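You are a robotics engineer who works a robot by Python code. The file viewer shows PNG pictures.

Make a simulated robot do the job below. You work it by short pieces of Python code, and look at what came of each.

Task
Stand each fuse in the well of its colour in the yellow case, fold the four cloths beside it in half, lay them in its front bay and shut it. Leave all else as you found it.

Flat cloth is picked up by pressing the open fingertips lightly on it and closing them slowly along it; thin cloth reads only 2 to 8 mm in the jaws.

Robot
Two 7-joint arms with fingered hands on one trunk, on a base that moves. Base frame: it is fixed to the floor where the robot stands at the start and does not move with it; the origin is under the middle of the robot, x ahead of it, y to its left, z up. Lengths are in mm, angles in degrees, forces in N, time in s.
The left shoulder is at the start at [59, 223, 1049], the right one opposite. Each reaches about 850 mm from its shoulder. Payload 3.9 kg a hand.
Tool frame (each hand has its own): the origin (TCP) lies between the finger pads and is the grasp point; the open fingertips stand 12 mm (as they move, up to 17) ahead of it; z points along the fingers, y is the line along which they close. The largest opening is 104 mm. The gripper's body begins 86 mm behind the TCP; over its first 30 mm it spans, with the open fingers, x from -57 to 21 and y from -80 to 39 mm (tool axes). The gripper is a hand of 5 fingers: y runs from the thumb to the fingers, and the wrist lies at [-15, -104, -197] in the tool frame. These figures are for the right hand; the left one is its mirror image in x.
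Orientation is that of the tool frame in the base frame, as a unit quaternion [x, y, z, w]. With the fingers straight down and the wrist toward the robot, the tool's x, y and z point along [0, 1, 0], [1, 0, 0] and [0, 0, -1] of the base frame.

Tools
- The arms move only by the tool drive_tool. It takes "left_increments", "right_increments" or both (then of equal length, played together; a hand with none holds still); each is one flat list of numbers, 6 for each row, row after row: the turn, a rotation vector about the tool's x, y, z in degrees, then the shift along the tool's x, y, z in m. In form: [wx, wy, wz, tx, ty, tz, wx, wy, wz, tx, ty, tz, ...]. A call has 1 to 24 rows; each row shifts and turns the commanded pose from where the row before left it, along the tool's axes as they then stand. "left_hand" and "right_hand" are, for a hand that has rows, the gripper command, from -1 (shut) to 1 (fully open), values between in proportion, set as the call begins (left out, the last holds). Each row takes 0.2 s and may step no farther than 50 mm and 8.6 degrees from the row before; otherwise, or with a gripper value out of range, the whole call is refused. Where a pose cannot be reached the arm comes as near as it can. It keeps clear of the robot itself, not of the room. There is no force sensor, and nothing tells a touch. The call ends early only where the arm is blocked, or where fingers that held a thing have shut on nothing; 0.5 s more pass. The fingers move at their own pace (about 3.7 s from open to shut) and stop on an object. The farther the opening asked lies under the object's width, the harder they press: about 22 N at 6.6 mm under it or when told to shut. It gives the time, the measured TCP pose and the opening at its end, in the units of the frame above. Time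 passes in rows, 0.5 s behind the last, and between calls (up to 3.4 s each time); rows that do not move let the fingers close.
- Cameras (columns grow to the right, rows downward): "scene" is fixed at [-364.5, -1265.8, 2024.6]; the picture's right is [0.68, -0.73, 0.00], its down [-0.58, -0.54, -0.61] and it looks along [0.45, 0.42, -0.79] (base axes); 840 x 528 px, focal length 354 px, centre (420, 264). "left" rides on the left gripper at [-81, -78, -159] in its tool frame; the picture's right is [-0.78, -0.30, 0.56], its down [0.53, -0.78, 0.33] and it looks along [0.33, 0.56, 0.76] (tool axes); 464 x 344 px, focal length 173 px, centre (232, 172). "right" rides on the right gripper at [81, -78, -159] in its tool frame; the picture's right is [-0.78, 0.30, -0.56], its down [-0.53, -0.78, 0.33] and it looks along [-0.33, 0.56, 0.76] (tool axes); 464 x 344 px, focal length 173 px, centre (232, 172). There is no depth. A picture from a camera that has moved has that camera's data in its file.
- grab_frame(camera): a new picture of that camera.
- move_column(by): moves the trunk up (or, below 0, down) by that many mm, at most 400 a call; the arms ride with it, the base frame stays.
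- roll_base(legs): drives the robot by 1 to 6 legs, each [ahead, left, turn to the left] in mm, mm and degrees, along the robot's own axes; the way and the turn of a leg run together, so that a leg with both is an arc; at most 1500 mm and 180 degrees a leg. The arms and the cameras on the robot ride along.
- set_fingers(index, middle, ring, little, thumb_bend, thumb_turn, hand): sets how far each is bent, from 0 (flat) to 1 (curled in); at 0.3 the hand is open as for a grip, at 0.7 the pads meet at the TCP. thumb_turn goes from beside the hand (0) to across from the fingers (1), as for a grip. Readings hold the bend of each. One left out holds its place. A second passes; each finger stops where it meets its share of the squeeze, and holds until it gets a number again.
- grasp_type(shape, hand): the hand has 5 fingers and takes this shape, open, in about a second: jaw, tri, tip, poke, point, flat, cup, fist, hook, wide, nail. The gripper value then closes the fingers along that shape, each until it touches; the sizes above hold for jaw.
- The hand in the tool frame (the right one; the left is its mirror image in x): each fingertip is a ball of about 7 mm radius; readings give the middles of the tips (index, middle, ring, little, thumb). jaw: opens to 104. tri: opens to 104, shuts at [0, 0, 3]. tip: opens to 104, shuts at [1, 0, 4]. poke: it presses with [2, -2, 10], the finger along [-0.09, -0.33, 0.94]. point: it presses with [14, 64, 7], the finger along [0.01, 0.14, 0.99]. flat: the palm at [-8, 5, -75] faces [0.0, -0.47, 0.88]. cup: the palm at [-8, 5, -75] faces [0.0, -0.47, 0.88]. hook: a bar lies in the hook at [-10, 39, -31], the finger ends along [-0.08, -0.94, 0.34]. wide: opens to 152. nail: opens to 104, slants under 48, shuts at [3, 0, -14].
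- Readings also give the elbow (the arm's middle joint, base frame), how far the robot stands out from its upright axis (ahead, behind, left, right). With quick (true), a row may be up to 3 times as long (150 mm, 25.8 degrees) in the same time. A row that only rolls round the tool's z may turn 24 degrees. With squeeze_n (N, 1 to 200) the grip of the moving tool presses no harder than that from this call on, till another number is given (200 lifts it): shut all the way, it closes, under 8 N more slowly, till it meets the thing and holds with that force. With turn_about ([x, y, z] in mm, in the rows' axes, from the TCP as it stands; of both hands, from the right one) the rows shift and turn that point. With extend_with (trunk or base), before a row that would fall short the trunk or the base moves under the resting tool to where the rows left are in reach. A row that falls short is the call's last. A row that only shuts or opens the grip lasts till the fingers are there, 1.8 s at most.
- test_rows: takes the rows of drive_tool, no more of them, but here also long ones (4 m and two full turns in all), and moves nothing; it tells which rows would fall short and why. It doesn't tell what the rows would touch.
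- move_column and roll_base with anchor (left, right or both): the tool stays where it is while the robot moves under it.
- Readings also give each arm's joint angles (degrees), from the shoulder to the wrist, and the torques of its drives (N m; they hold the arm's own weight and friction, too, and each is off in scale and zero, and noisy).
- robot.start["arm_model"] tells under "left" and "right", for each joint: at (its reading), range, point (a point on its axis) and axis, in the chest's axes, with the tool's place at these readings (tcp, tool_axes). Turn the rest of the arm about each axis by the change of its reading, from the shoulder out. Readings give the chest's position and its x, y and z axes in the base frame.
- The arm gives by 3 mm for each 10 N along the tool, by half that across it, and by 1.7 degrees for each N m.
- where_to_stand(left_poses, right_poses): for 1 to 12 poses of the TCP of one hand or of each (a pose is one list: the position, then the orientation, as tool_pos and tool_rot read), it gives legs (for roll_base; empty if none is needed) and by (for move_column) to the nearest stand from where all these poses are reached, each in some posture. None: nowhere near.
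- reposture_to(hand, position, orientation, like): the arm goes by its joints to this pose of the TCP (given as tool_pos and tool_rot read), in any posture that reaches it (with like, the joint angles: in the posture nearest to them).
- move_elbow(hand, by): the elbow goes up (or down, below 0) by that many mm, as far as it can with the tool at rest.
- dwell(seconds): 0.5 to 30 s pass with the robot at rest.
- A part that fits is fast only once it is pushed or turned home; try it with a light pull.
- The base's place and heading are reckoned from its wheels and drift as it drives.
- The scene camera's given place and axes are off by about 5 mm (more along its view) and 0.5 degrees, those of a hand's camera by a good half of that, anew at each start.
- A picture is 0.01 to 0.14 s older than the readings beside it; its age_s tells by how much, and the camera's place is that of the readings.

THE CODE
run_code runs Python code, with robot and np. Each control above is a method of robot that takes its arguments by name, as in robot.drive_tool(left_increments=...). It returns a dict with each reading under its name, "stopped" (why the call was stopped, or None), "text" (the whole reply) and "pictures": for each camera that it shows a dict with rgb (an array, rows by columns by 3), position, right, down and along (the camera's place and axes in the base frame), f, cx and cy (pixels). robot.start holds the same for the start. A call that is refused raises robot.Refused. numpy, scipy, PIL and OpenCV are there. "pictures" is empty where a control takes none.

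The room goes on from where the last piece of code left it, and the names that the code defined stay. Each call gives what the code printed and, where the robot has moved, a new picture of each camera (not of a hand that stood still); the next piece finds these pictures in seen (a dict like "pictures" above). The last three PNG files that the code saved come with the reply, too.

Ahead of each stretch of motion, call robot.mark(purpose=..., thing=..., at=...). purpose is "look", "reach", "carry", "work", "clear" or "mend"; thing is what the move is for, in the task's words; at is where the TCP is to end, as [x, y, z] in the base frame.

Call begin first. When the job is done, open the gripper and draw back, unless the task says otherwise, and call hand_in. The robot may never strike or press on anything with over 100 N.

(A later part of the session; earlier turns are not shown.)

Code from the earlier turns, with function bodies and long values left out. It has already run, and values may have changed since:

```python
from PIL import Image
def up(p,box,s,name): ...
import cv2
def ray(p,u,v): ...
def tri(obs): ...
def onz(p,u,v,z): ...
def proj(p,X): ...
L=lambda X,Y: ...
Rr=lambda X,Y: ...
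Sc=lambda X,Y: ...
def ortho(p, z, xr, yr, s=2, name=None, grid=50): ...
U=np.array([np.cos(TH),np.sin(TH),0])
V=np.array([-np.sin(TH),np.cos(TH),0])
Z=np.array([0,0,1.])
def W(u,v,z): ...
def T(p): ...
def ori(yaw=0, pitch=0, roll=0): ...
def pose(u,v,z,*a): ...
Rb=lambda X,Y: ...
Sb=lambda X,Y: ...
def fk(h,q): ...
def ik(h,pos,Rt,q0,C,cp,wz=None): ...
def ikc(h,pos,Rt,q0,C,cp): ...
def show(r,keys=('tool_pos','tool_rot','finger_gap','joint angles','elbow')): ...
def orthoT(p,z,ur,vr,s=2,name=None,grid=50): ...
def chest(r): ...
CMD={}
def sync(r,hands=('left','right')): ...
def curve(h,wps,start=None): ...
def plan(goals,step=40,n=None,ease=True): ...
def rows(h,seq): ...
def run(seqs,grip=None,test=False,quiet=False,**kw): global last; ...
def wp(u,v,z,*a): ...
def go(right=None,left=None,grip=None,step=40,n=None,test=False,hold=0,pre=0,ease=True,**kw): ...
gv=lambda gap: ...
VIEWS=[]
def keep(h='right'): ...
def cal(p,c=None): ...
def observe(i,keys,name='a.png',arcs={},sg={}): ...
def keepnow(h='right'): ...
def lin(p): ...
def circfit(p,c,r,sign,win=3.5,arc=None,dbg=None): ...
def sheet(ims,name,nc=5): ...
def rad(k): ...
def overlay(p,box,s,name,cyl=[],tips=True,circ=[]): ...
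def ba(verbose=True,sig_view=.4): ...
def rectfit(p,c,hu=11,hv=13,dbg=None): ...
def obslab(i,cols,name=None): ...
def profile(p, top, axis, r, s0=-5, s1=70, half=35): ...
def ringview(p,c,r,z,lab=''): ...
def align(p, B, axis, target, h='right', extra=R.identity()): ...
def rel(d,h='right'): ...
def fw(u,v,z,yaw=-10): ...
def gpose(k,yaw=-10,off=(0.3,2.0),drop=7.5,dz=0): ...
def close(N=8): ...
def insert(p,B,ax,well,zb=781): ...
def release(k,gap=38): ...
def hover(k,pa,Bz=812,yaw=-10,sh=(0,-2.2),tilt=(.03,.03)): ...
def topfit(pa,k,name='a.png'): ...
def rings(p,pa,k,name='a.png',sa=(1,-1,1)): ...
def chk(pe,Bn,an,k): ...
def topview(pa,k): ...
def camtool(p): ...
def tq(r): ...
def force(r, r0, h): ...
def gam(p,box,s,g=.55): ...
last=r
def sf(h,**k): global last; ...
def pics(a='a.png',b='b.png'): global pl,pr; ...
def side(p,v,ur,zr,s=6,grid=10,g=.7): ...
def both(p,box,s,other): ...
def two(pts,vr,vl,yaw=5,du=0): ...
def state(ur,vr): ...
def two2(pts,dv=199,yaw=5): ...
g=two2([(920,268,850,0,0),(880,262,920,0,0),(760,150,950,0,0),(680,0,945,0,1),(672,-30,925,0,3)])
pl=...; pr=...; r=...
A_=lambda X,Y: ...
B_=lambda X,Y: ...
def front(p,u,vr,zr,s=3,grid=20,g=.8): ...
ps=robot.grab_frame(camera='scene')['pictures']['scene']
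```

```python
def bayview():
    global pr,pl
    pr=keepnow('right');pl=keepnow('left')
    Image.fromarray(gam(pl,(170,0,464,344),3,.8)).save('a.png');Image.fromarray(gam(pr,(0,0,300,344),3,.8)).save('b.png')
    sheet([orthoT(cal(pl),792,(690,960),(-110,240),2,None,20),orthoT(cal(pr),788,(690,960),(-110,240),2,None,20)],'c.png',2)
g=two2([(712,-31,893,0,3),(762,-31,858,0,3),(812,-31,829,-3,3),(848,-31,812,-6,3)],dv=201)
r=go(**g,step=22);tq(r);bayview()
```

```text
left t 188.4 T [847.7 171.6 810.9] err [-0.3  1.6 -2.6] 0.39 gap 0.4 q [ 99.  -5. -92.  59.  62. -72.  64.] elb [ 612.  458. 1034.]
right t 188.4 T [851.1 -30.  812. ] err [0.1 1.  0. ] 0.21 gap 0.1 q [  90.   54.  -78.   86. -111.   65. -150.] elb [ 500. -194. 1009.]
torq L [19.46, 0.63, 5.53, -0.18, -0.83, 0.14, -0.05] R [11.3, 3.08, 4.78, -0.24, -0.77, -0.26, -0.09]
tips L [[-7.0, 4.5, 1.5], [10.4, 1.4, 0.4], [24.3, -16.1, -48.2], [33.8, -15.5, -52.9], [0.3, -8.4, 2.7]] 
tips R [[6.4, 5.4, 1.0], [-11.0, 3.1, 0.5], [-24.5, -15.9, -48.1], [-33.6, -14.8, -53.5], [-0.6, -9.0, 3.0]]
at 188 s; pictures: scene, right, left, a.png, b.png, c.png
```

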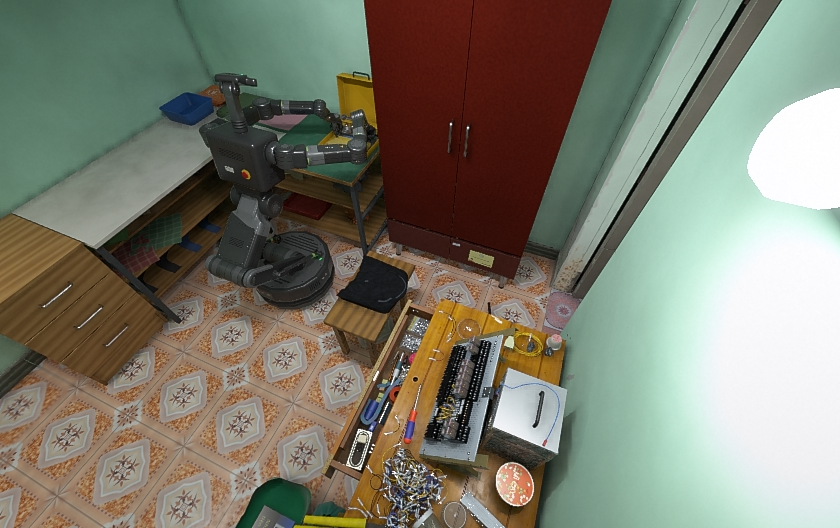

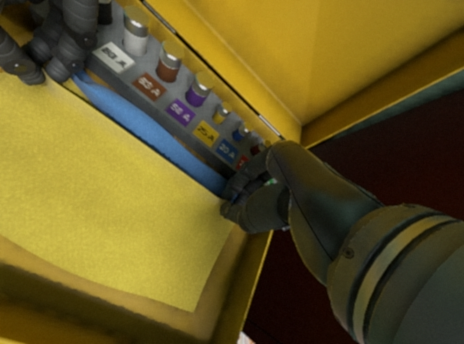

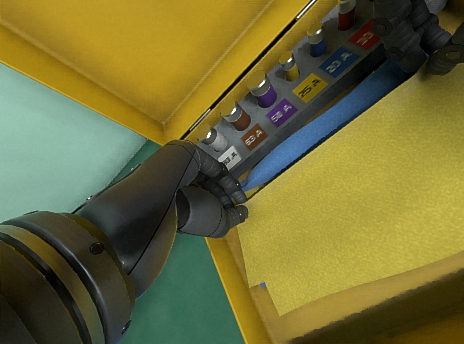

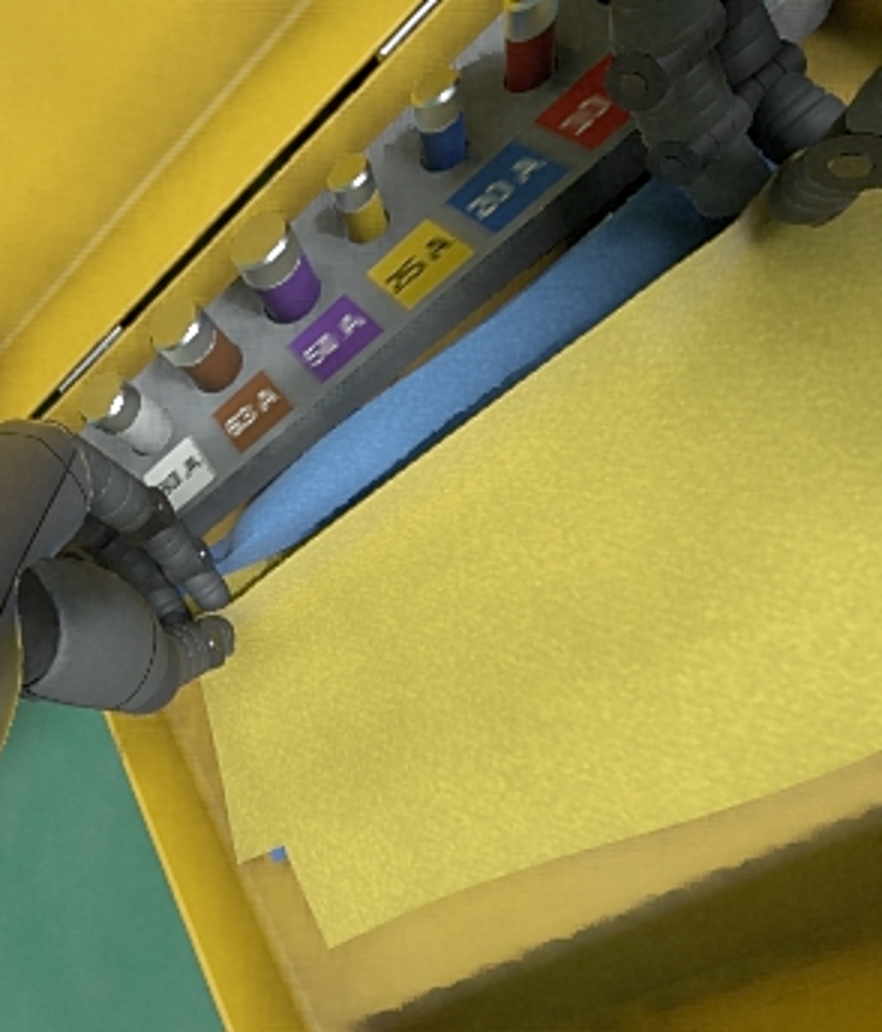

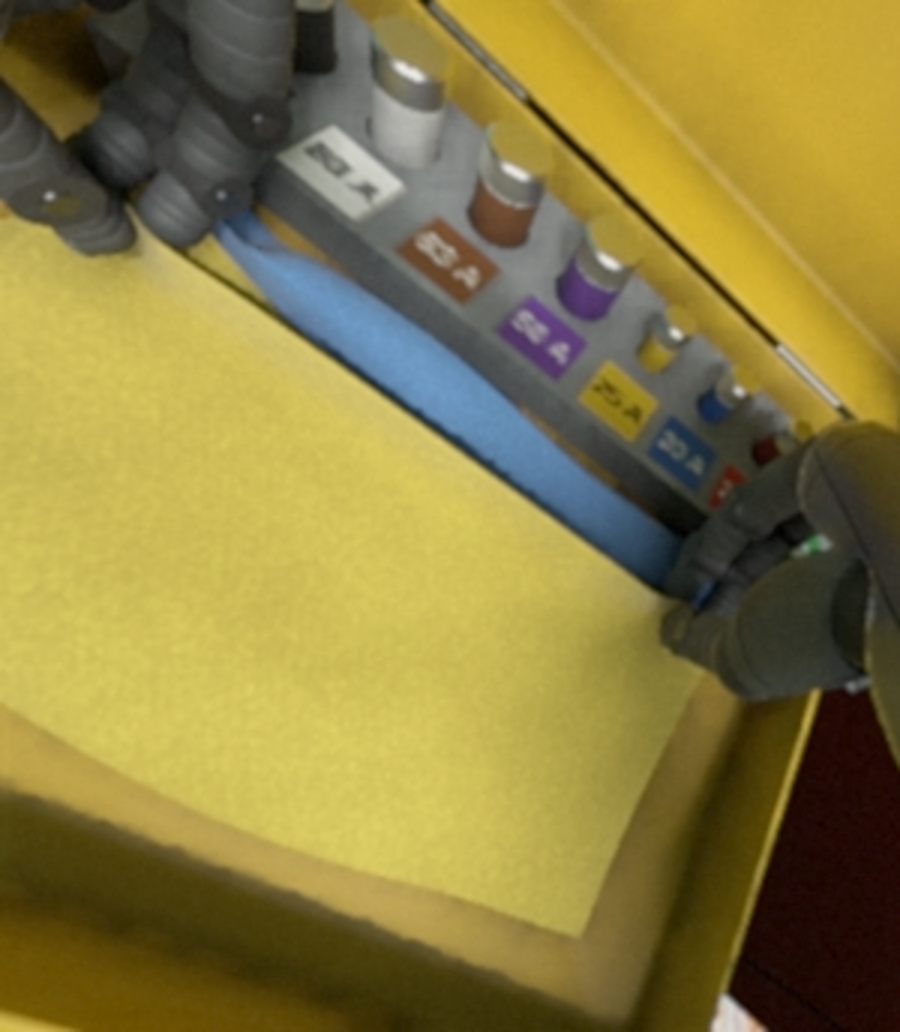

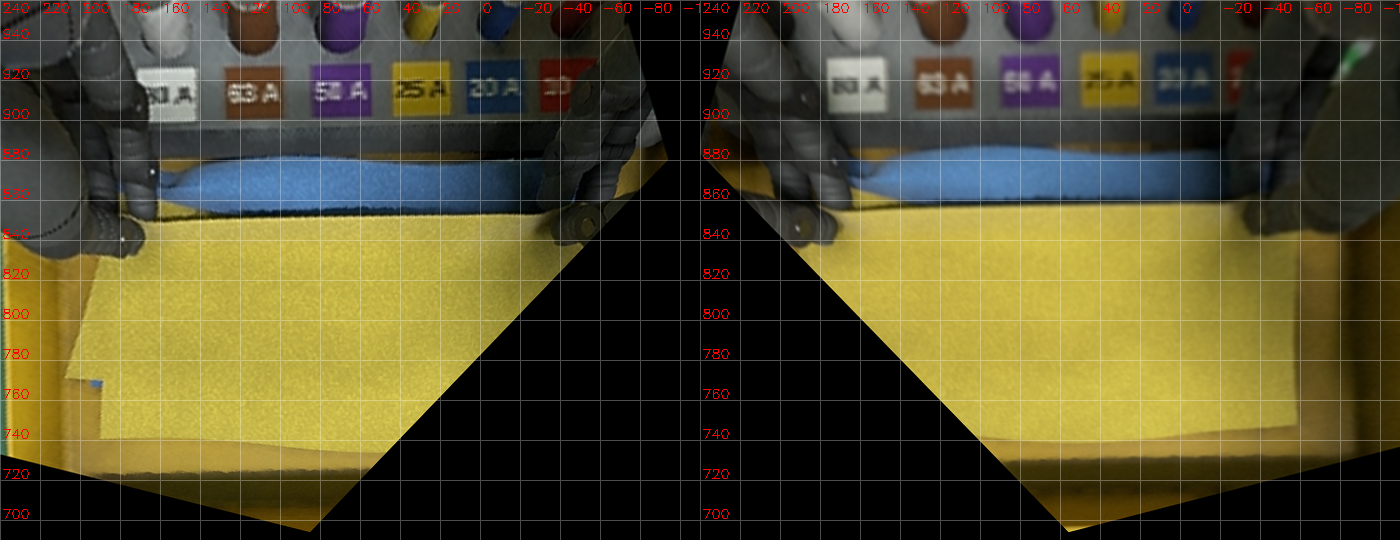

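```python
robot.mark(purpose='mend',thing='yellow cloth',at=list(W(653,-33,903)))
g=two2([(825,-31,865,-3,3),(785,-32,920,0,3),(745,-33,955,0,3),(670,-33,955,0,3),(650,-33,930,0,3),(650,-33,905,0,3)],dv=201)
r=go(**g,step=28,test=True)
if 'every row' in r['text']:
    r=go(**g,step=28,hold=2);tq(r);bayview()
```

```text
13 rows: every row is in reach
left fingertips at the last pose, as now bent (base frame): [[566.0, 367.0, 902.0], [559.0, 382.0, 904.0], [539.0, 391.0, 952.0], [537.0, 401.0, 957.0], [551.0, 369.0, 901.0]]
right fingertips at the last pose, as now bent (base frame): [[630.0, 189.0, 902.0], [636.0, 173.0, 904.0], [623.0, 153.0, 952.0], [628.0, 145.0, 957.0], [620.0, 178.0, 901.0]]
left t 191.6 T [649.9 167.9 904.4] err [-0.1 -0.1 -2.1] 0.19 gap 0.4 q [111.   1. -88. 107.  64. -96.  99.] elb [ 609.  490. 1105.]
right t 191.6 T [653.4 -32.7 904.5] err [ 0.4  0.3 -0.5] 0.21 gap 0.0 q [  94.   85.  -70.  133. -107.   74. -134.] elb [ 342. -268. 1045.]
torq L [15.05, 0.58, 6.56, -1.42, -0.7, -0.3, -0.06] R [5.48, 0.93, 4.04, -2.04, -0.73, -0.19, -0.2]
tips L [[-7.0, 4.5, 1.5], [10.4, 1.4, 0.4], [24.3, -16.1, -48.2], [33.8, -15.5, -52.9], [0.3, -8.4, 2.7]] 
tips R [[6.4, 5.4, 1.0], [-11.0, 3.1, 0.5], [-24.5, -15.9, -48.1], [-33.6, -14.8, -53.5], [-0.6, -9.0, 3.0]]
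at 192 s; pictures: scene, right, left, a.png, b.png, c.png
```

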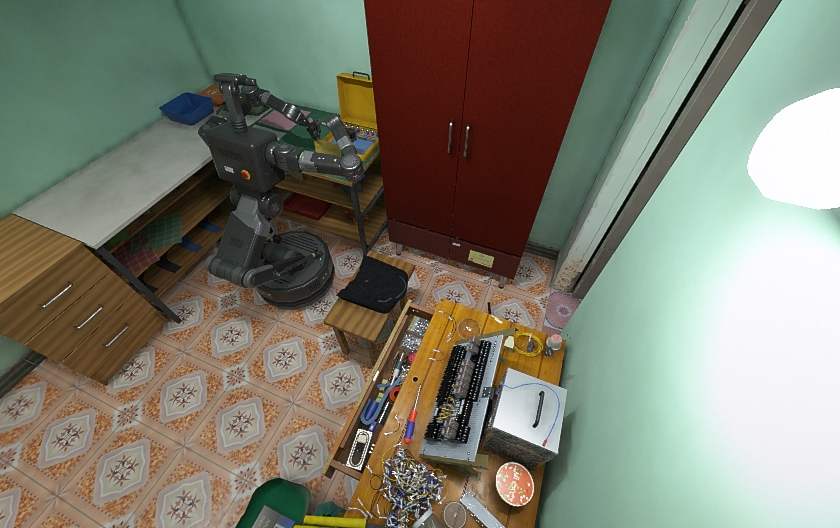

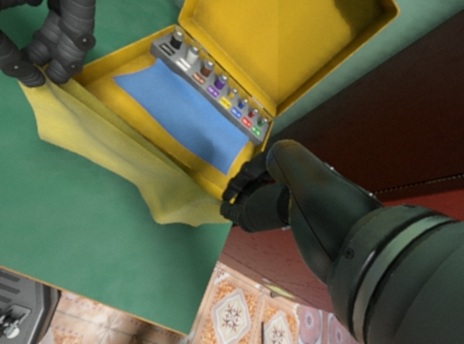

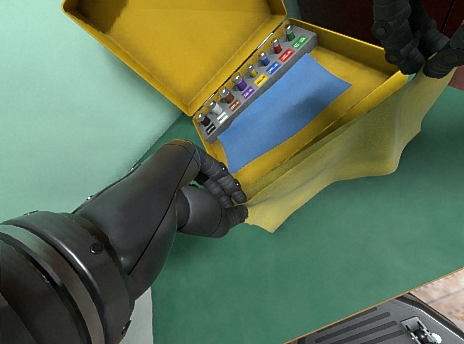

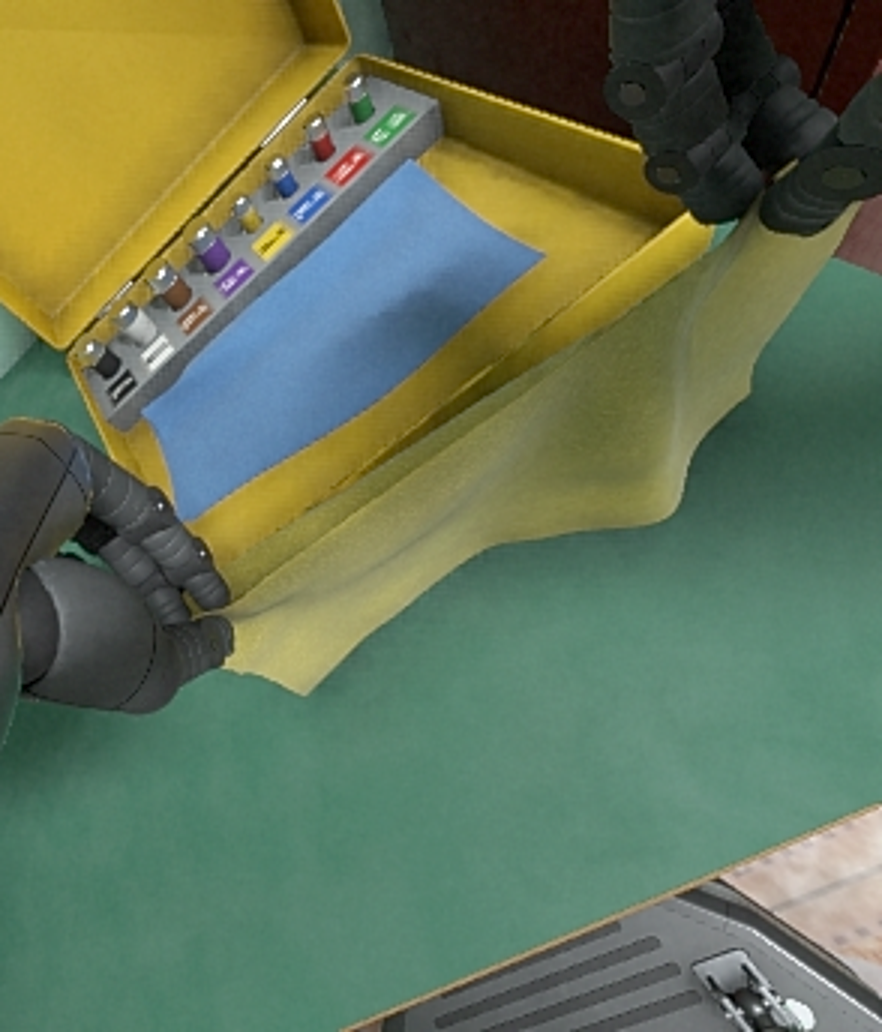

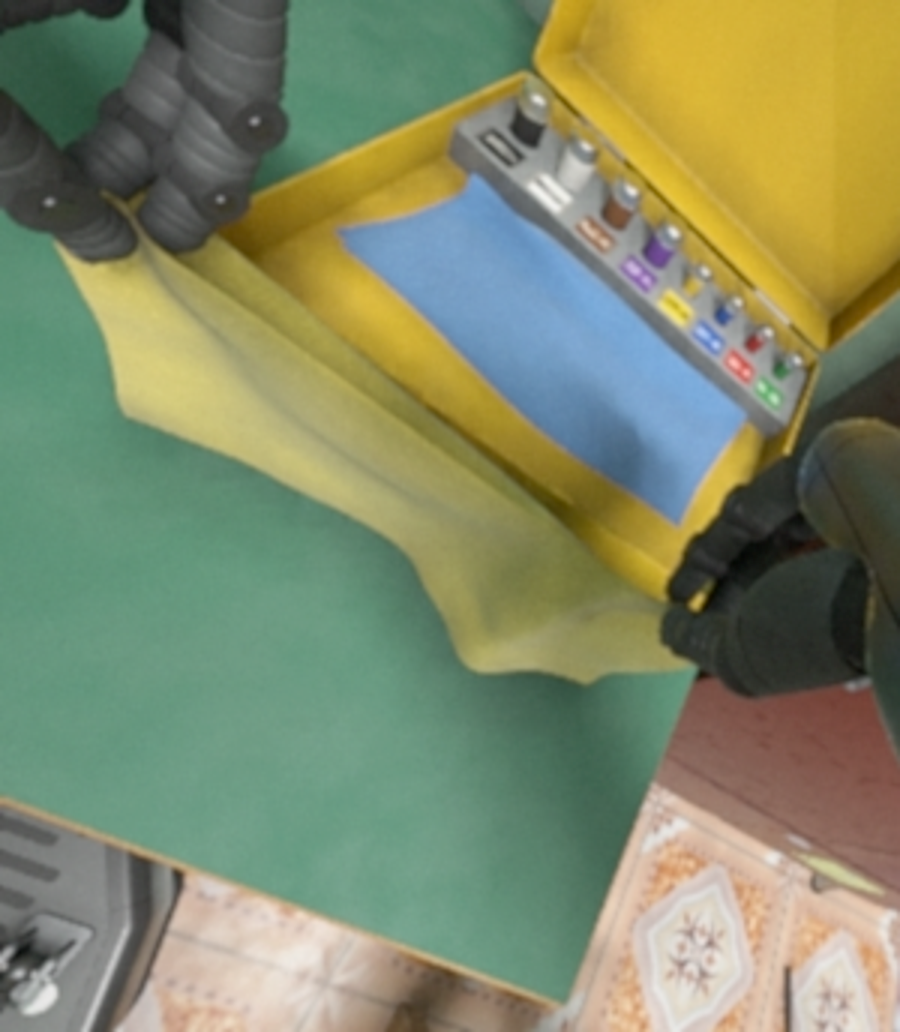

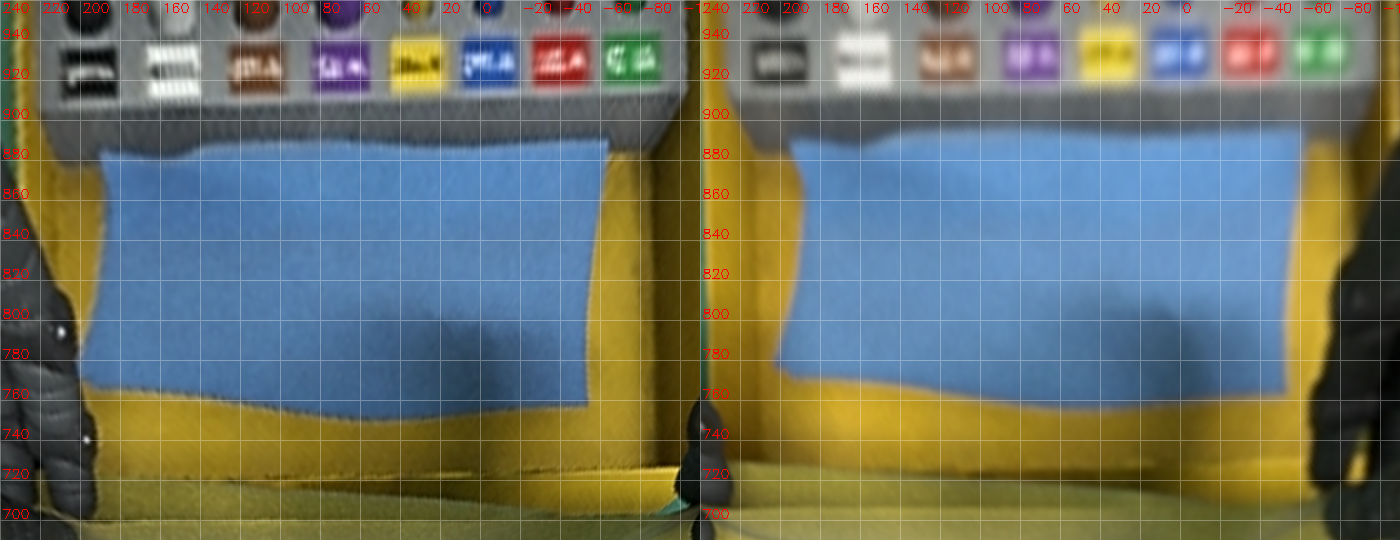

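```python
import inspect
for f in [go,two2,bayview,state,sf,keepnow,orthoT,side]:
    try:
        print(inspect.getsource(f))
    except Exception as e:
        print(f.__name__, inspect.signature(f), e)
print(CMD)
show(last)
from PIL import Image
for h in ['left','right','scene']:
    p=robot.grab_frame(camera=h)
    print(type(p), list(p.keys())[:30])
```

```text
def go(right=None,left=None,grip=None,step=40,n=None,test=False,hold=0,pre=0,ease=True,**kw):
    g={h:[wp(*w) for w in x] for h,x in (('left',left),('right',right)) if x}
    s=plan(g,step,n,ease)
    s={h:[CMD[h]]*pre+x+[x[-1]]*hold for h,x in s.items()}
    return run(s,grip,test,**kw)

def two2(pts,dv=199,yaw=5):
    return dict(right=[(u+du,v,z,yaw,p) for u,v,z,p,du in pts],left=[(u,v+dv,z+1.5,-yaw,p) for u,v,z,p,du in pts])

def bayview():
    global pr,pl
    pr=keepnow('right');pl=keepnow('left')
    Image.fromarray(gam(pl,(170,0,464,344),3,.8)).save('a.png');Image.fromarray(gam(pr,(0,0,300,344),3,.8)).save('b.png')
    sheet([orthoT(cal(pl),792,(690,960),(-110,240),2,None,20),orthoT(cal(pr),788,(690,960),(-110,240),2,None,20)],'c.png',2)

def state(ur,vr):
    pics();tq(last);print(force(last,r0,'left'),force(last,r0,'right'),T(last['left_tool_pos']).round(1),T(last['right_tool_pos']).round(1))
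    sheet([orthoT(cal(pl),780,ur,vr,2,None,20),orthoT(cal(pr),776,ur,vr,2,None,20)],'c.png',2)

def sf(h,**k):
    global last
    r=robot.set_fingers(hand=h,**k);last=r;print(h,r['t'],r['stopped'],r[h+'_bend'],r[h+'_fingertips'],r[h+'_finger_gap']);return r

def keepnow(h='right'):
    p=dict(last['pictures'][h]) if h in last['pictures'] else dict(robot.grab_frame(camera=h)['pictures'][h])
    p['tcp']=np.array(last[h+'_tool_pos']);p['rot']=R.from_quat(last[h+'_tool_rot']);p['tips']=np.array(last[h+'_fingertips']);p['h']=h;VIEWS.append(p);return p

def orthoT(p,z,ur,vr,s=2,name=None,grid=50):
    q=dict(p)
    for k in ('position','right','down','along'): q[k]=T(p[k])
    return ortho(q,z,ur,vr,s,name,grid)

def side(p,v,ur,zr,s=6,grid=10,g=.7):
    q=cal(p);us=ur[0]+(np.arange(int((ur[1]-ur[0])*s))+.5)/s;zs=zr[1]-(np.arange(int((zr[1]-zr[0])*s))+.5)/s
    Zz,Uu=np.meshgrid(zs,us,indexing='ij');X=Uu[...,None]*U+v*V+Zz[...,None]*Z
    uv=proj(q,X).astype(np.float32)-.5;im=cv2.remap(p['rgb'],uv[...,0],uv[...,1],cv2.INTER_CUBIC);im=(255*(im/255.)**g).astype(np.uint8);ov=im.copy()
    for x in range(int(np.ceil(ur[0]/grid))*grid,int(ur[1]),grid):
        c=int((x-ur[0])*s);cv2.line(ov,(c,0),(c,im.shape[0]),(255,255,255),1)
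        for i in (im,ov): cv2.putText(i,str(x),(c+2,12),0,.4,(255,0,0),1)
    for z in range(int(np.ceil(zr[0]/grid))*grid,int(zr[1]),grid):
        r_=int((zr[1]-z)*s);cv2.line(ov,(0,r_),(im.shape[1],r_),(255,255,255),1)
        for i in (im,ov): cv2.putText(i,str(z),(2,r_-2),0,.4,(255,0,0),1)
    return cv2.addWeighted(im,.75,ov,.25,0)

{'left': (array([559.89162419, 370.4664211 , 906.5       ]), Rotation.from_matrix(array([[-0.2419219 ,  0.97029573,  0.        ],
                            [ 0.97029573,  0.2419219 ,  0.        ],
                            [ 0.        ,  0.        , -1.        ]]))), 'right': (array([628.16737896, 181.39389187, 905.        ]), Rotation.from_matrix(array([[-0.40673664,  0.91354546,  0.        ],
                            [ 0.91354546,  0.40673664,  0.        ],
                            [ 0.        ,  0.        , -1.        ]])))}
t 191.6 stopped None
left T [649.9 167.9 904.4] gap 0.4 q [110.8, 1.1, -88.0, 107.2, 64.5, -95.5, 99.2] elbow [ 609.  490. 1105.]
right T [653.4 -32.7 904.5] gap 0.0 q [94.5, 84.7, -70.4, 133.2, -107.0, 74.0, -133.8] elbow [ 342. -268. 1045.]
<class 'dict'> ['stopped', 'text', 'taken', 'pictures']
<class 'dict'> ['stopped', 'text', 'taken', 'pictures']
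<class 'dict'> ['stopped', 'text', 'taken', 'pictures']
at 192 s; pictures: none, as the robot has not moved
```

```python
pl=keepnow('left');pr=keepnow('right')
ps=robot.grab_frame(camera='scene')['pictures']['scene']
Image.fromarray(gam(pl,(0,0,464,344),3,.8)).save('a.png');Image.fromarray(gam(pr,(0,0,464,344),3,.8)).save('b.png')
Image.fromarray(gam(ps,(250,80,550,300),4,.8)).save('c.png')
```

```text
at 192 s; pictures: a.png, b.png, c.png
```

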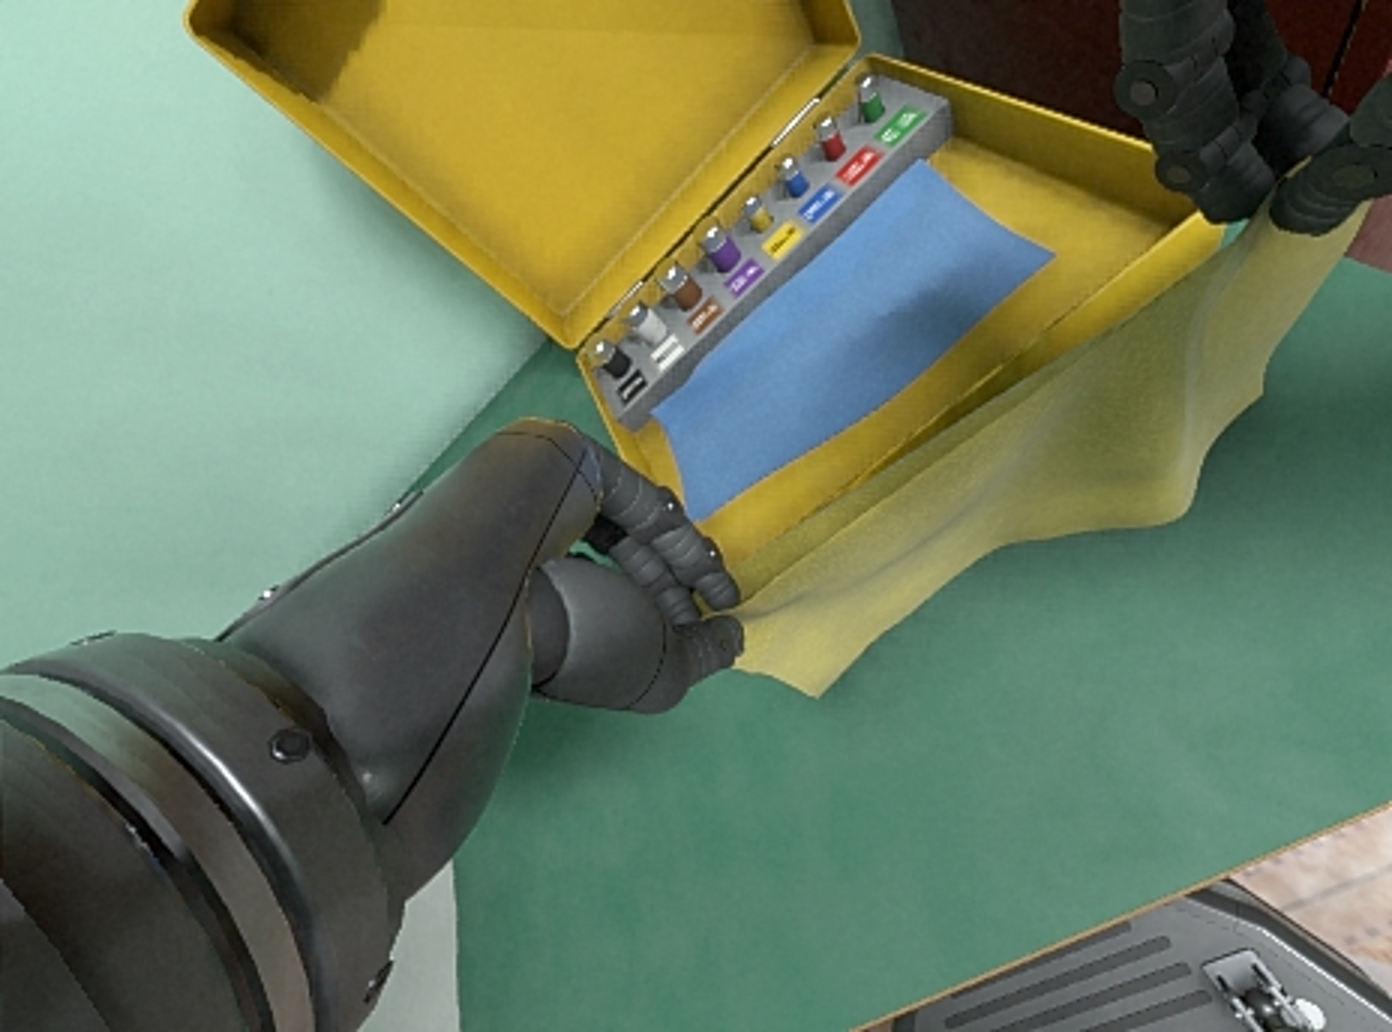

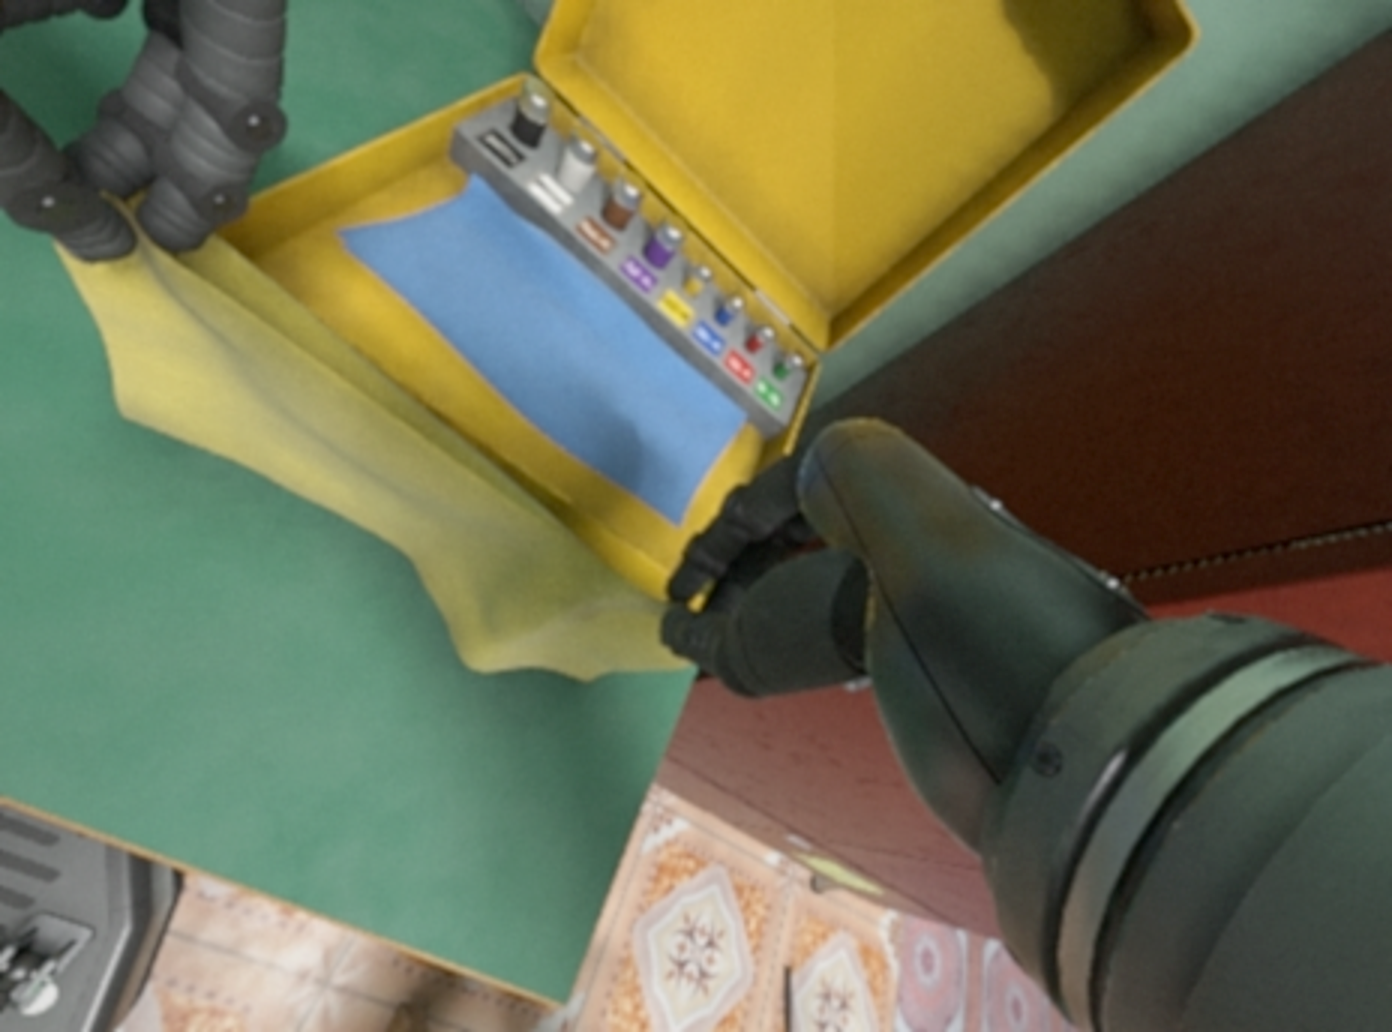

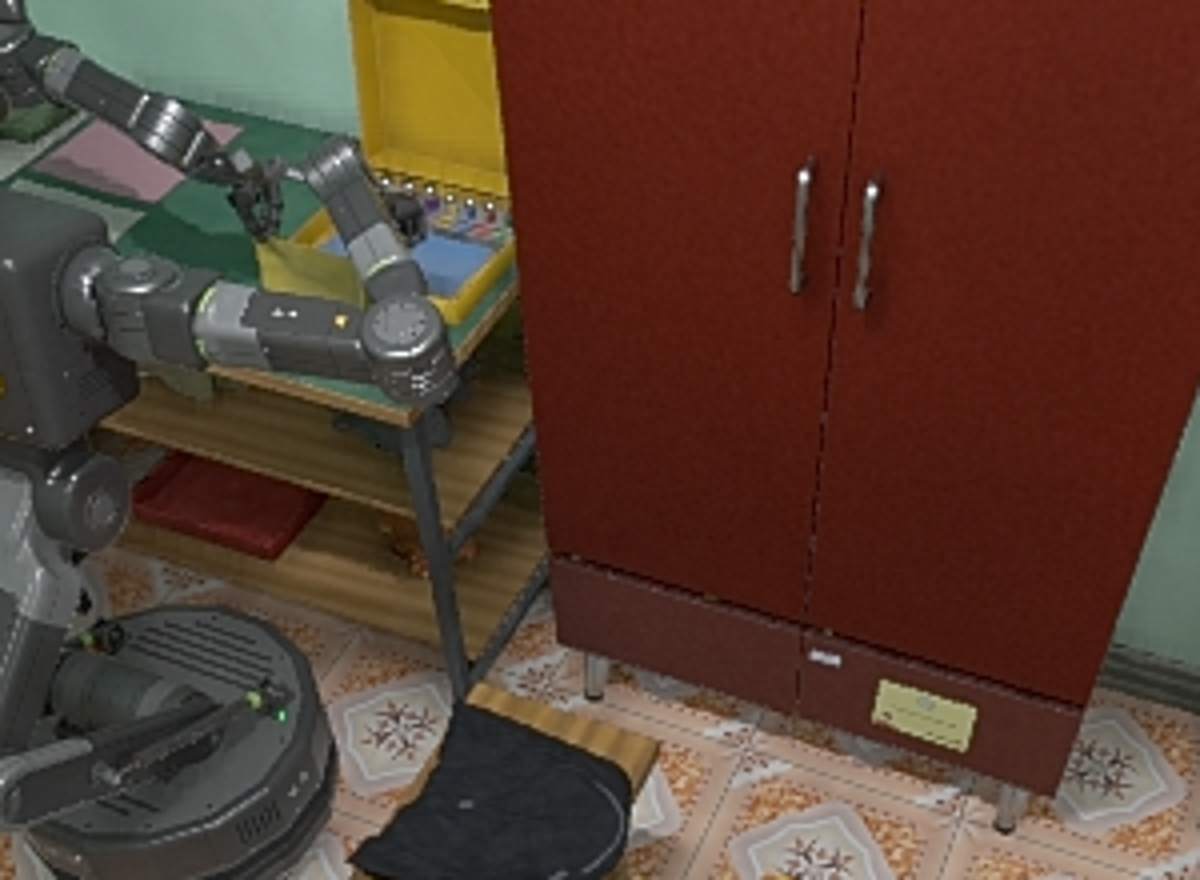

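```python
Image.fromarray(gam(pl,(215,90,395,245),8,1.0)).save('a.png');Image.fromarray(gam(pr,(10,50,240,235),6,1.0)).save('b.png')
print(T(pl['position']),T(pr['position']))
print(last['left_fingertips'],last['right_fingertips'],last['left_bend'],last['right_bend'])
```

```text
[ 565.23236455   94.10533492 1063.8       ] [ 568.75408905   40.75200835 1064.        ]
[[-7.0, 4.5, 1.5], [10.4, 1.4, 0.4], [24.3, -16.1, -48.2], [33.8, -15.5, -52.9], [0.3, -8.4, 2.7]] [[6.4, 5.4, 1.0], [-11.0, 3.1, 0.5], [-24.5, -15.9, -48.1], [-33.6, -14.8, -53.5], [-0.6, -9.0, 3.0]] [0.71, 0.72, 0.92, 0.92, 0.7, 1.0] [0.71, 0.72, 0.92, 0.92, 0.7, 1.0]
at 192 s; pictures: a.png, b.png
```

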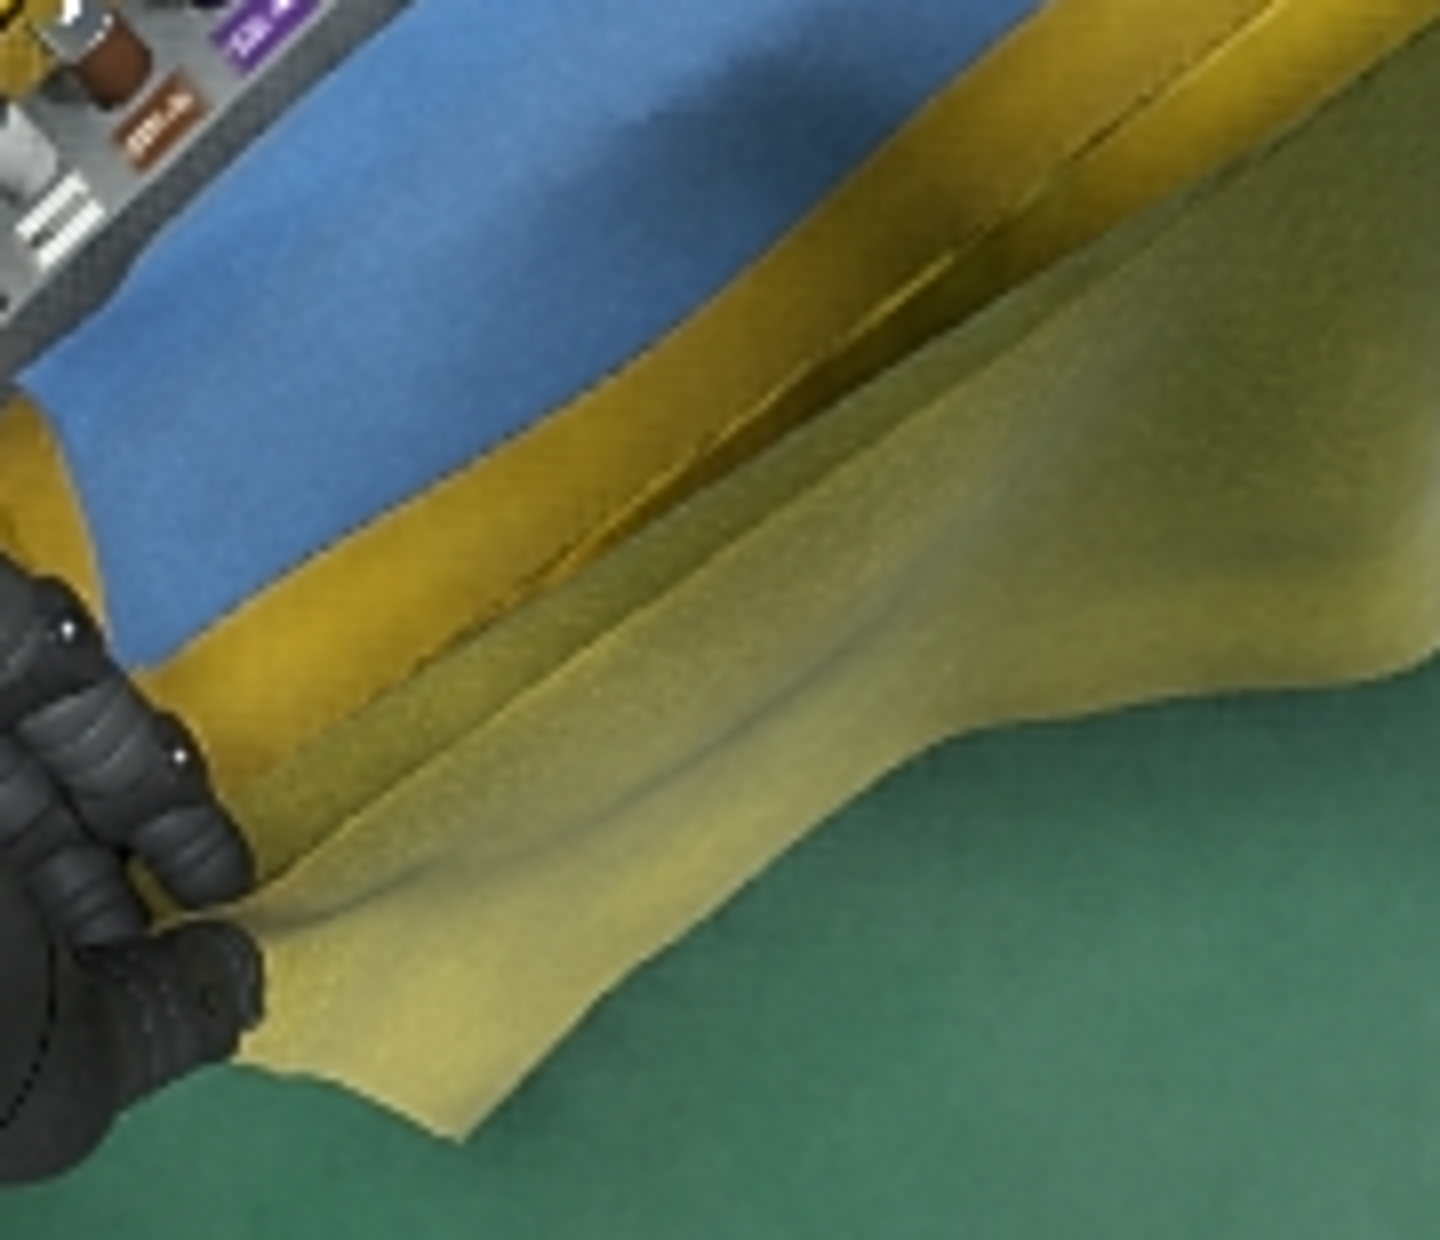

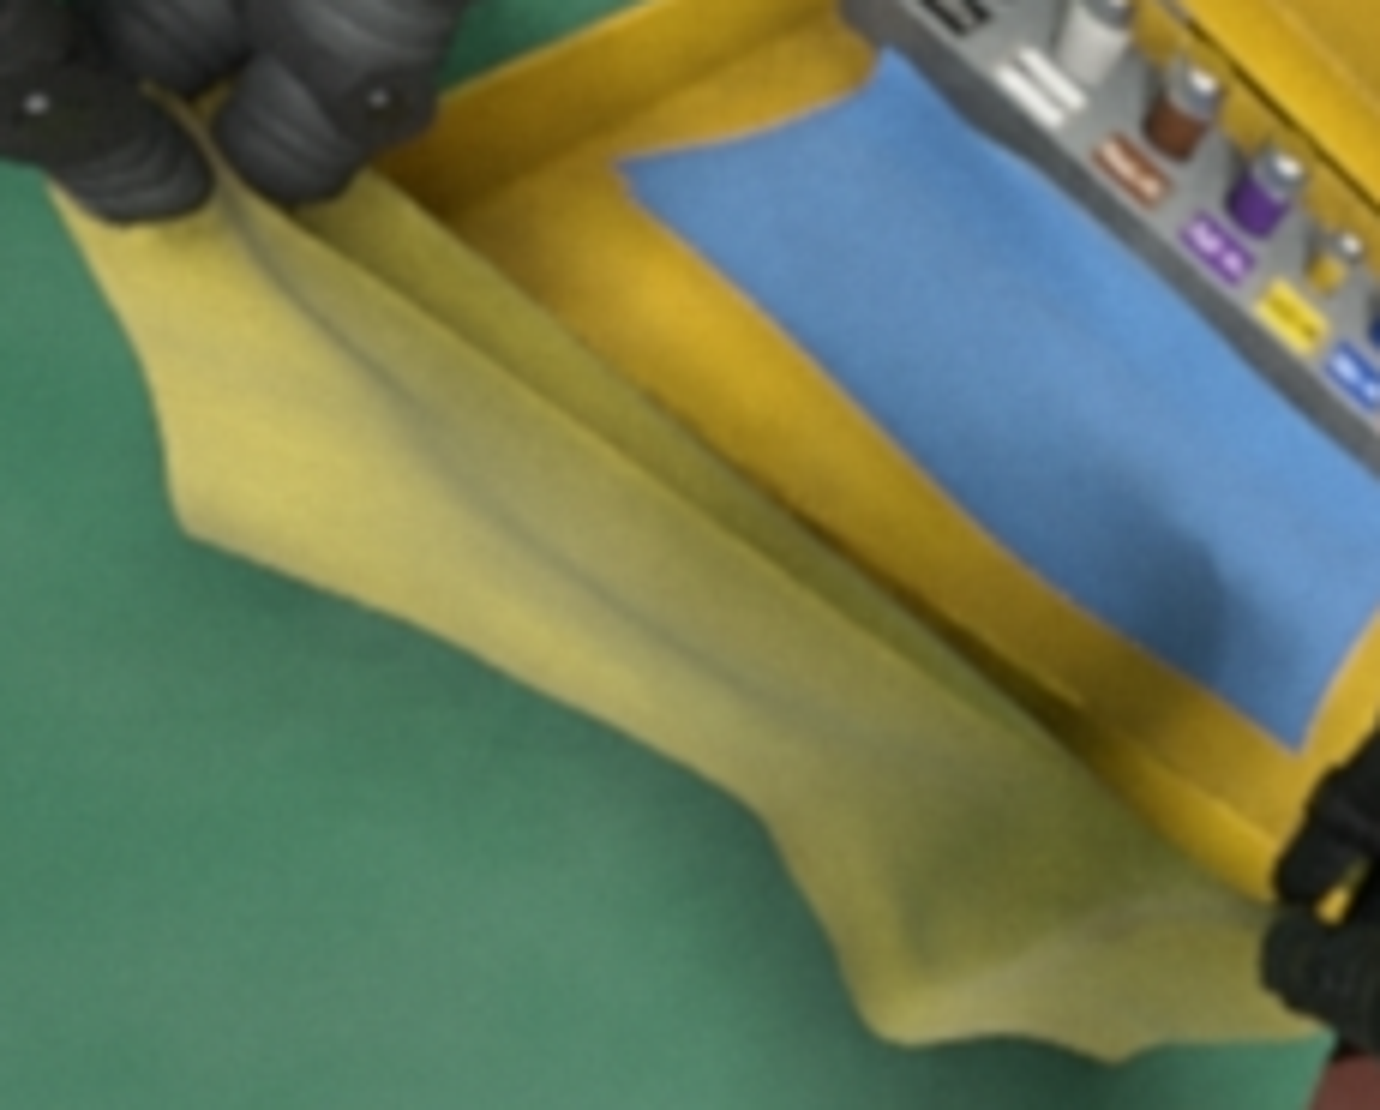

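```python
L=cal(pl);Rr=cal(pr)
def t2(a,b):
    x,e=tri([(L,*a),(Rr,*b)]);return T(x).round(1),e
print('near left corner',t2((272.9,232.5),(40.8,138.3)))
print('kink',t2((215+950/8,90+735/8),(10+765/6,50+815/6)))
print('flare',t2((1180/3,517/3),(10+890/6,50+1042/6)))
print('kink2',t2((1262/3,392/3),(10+1120/6,50+1060/6)))
for z in (900,890,880,870):
    print(z,'B left cam',[T(onz(L,215+a/8,90+b/8,z)).round(0)[:2].tolist() for a,b in [(230,800),(700,480),(1100,230),(1430,20)]],'A',[T(onz(L,215+a/8,90+b/8,z)).round(0)[:2].tolist() for a,b in [(260,885),(700,590),(1100,270)]])
    print(z,'B right cam',[T(onz(Rr,10+a/6,50+b/6,z)).round(0)[:2].tolist() for a,b in [(375,170),(700,440),(1050,745),(1270,905)]],'A',[T(onz(Rr,10+a/6,50+b/6,z)).round(0)[:2].tolist() for a,b in [(260,195),(700,520),(1000,720)]])
print(len(VIEWS),[(i,v['h'],T(v['tcp']).round(0).tolist()) for i,v in enumerate(VIEWS)][-30:])
```

```text
near left corner (array([634.8, 182.7, 782.5]), [2.3, 2.3])
kink (array([653.7,  62.1, 769.9]), [2.1, 2.1])
flare (array([619.6,   4.7, 785.4]), [2.2, 2.2])
kink2 (array([641.7, -45.5, 797.1]), [2.5, 2.5])
900 B left cam [[660.0, 152.0], [656.0, 77.0], [651.0, 28.0], [648.0, -6.0]] A [[646.0, 154.0], [644.0, 86.0], [647.0, 32.0]]
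900 B right cam [[664.0, 151.0], [660.0, 97.0], [653.0, 26.0], [653.0, -24.0]] A [[650.0, 154.0], [649.0, 88.0], [651.0, 35.0]]
890 B left cam [[665.0, 156.0], [662.0, 76.0], [657.0, 24.0], [654.0, -12.0]] A [[651.0, 158.0], [649.0, 85.0], [652.0, 28.0]]
890 B right cam [[670.0, 158.0], [666.0, 100.0], [658.0, 25.0], [658.0, -28.0]] A [[655.0, 161.0], [654.0, 91.0], [656.0, 34.0]]
880 B left cam [[671.0, 159.0], [667.0, 75.0], [662.0, 20.0], [659.0, -18.0]] A [[656.0, 161.0], [653.0, 85.0], [657.0, 24.0]]
880 B right cam [[676.0, 164.0], [671.0, 104.0], [663.0, 24.0], [663.0, -32.0]] A [[660.0, 168.0], [659.0, 94.0], [662.0, 34.0]]
870 B left cam [[677.0, 163.0], [673.0, 74.0], [667.0, 16.0], [664.0, -24.0]] A [[661.0, 165.0], [658.0, 84.0], [662.0, 20.0]]
870 B right cam [[681.0, 171.0], [677.0, 107.0], [669.0, 23.0], [669.0, -36.0]] A [[665.0, 175.0], [664.0, 97.0], [667.0, 34.0]]
77 [(47, 'right', [635.0, 253.0, 794.0]), (48, 'left', [637.0, 455.0, 792.0]), (49, 'right', [635.0, 253.0, 794.0]), (50, 'left', [640.0, 455.0, 795.0]), (51, 'right', [636.0, 253.0, 793.0]), (52, 'left', [639.0, 456.0, 793.0]), (53, 'right', [640.0, 253.0, 835.0]), (54, 'left', [640.0, 456.0, 833.0]), (55, 'right', [666.0, -38.0, 921.0]), (56, 'left', [665.0, 164.0, 919.0]), (57, 'right', [853.0, -37.0, 808.0]), (58, 'left', [850.0, 165.0, 808.0]), (59, 'right', [835.0, -0.0, 875.0]), (60, 'left', [835.0, 203.0, 874.0]), (61, 'right', [926.0, 269.0, 799.0]), (62, 'left', [925.0, 469.0, 797.0]), (63, 'right', [926.0, 269.0, 793.0]), (64, 'left', [925.0, 468.0, 793.0]), (65, 'right', [926.0, 269.0, 793.0]), (66, 'left', [926.0, 468.0, 793.0]), (67, 'right', [925.0, 268.0, 792.0]), (68, 'left', [926.0, 467.0, 793.0]), (69, 'right', [675.0, -30.0, 925.0]), (70, 'left', [672.0, 170.0, 924.0]), (71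, 'right', [851.0, -30.0, 812.0]), (72, 'left', [848.0, 172.0, 811.0]), (73, 'right', [653.0, -33.0, 904.0]), (74, 'left', [650.0, 168.0, 904.0]), (75, 'left', [650.0, 168.0, 904.0]), (76, 'right', [653.0, -33.0, 904.0])]
at 192 s; pictures: none, as the robot has not moved
```

```python
a,b=VIEWS[72],VIEWS[71]
Image.fromarray(gam(a,(170,60,464,300),4,.9)).save('a.png');Image.fromarray(gam(b,(0,40,300,300),4,.9)).save('b.png')
sheet([orthoT(cal(a),792,(690,960),(-110,240),2,None,20),orthoT(cal(b),788,(690,960),(-110,240),2,None,20)],'c.png',2)
```

```text
at 192 s; pictures: a.png, b.png, c.png
```

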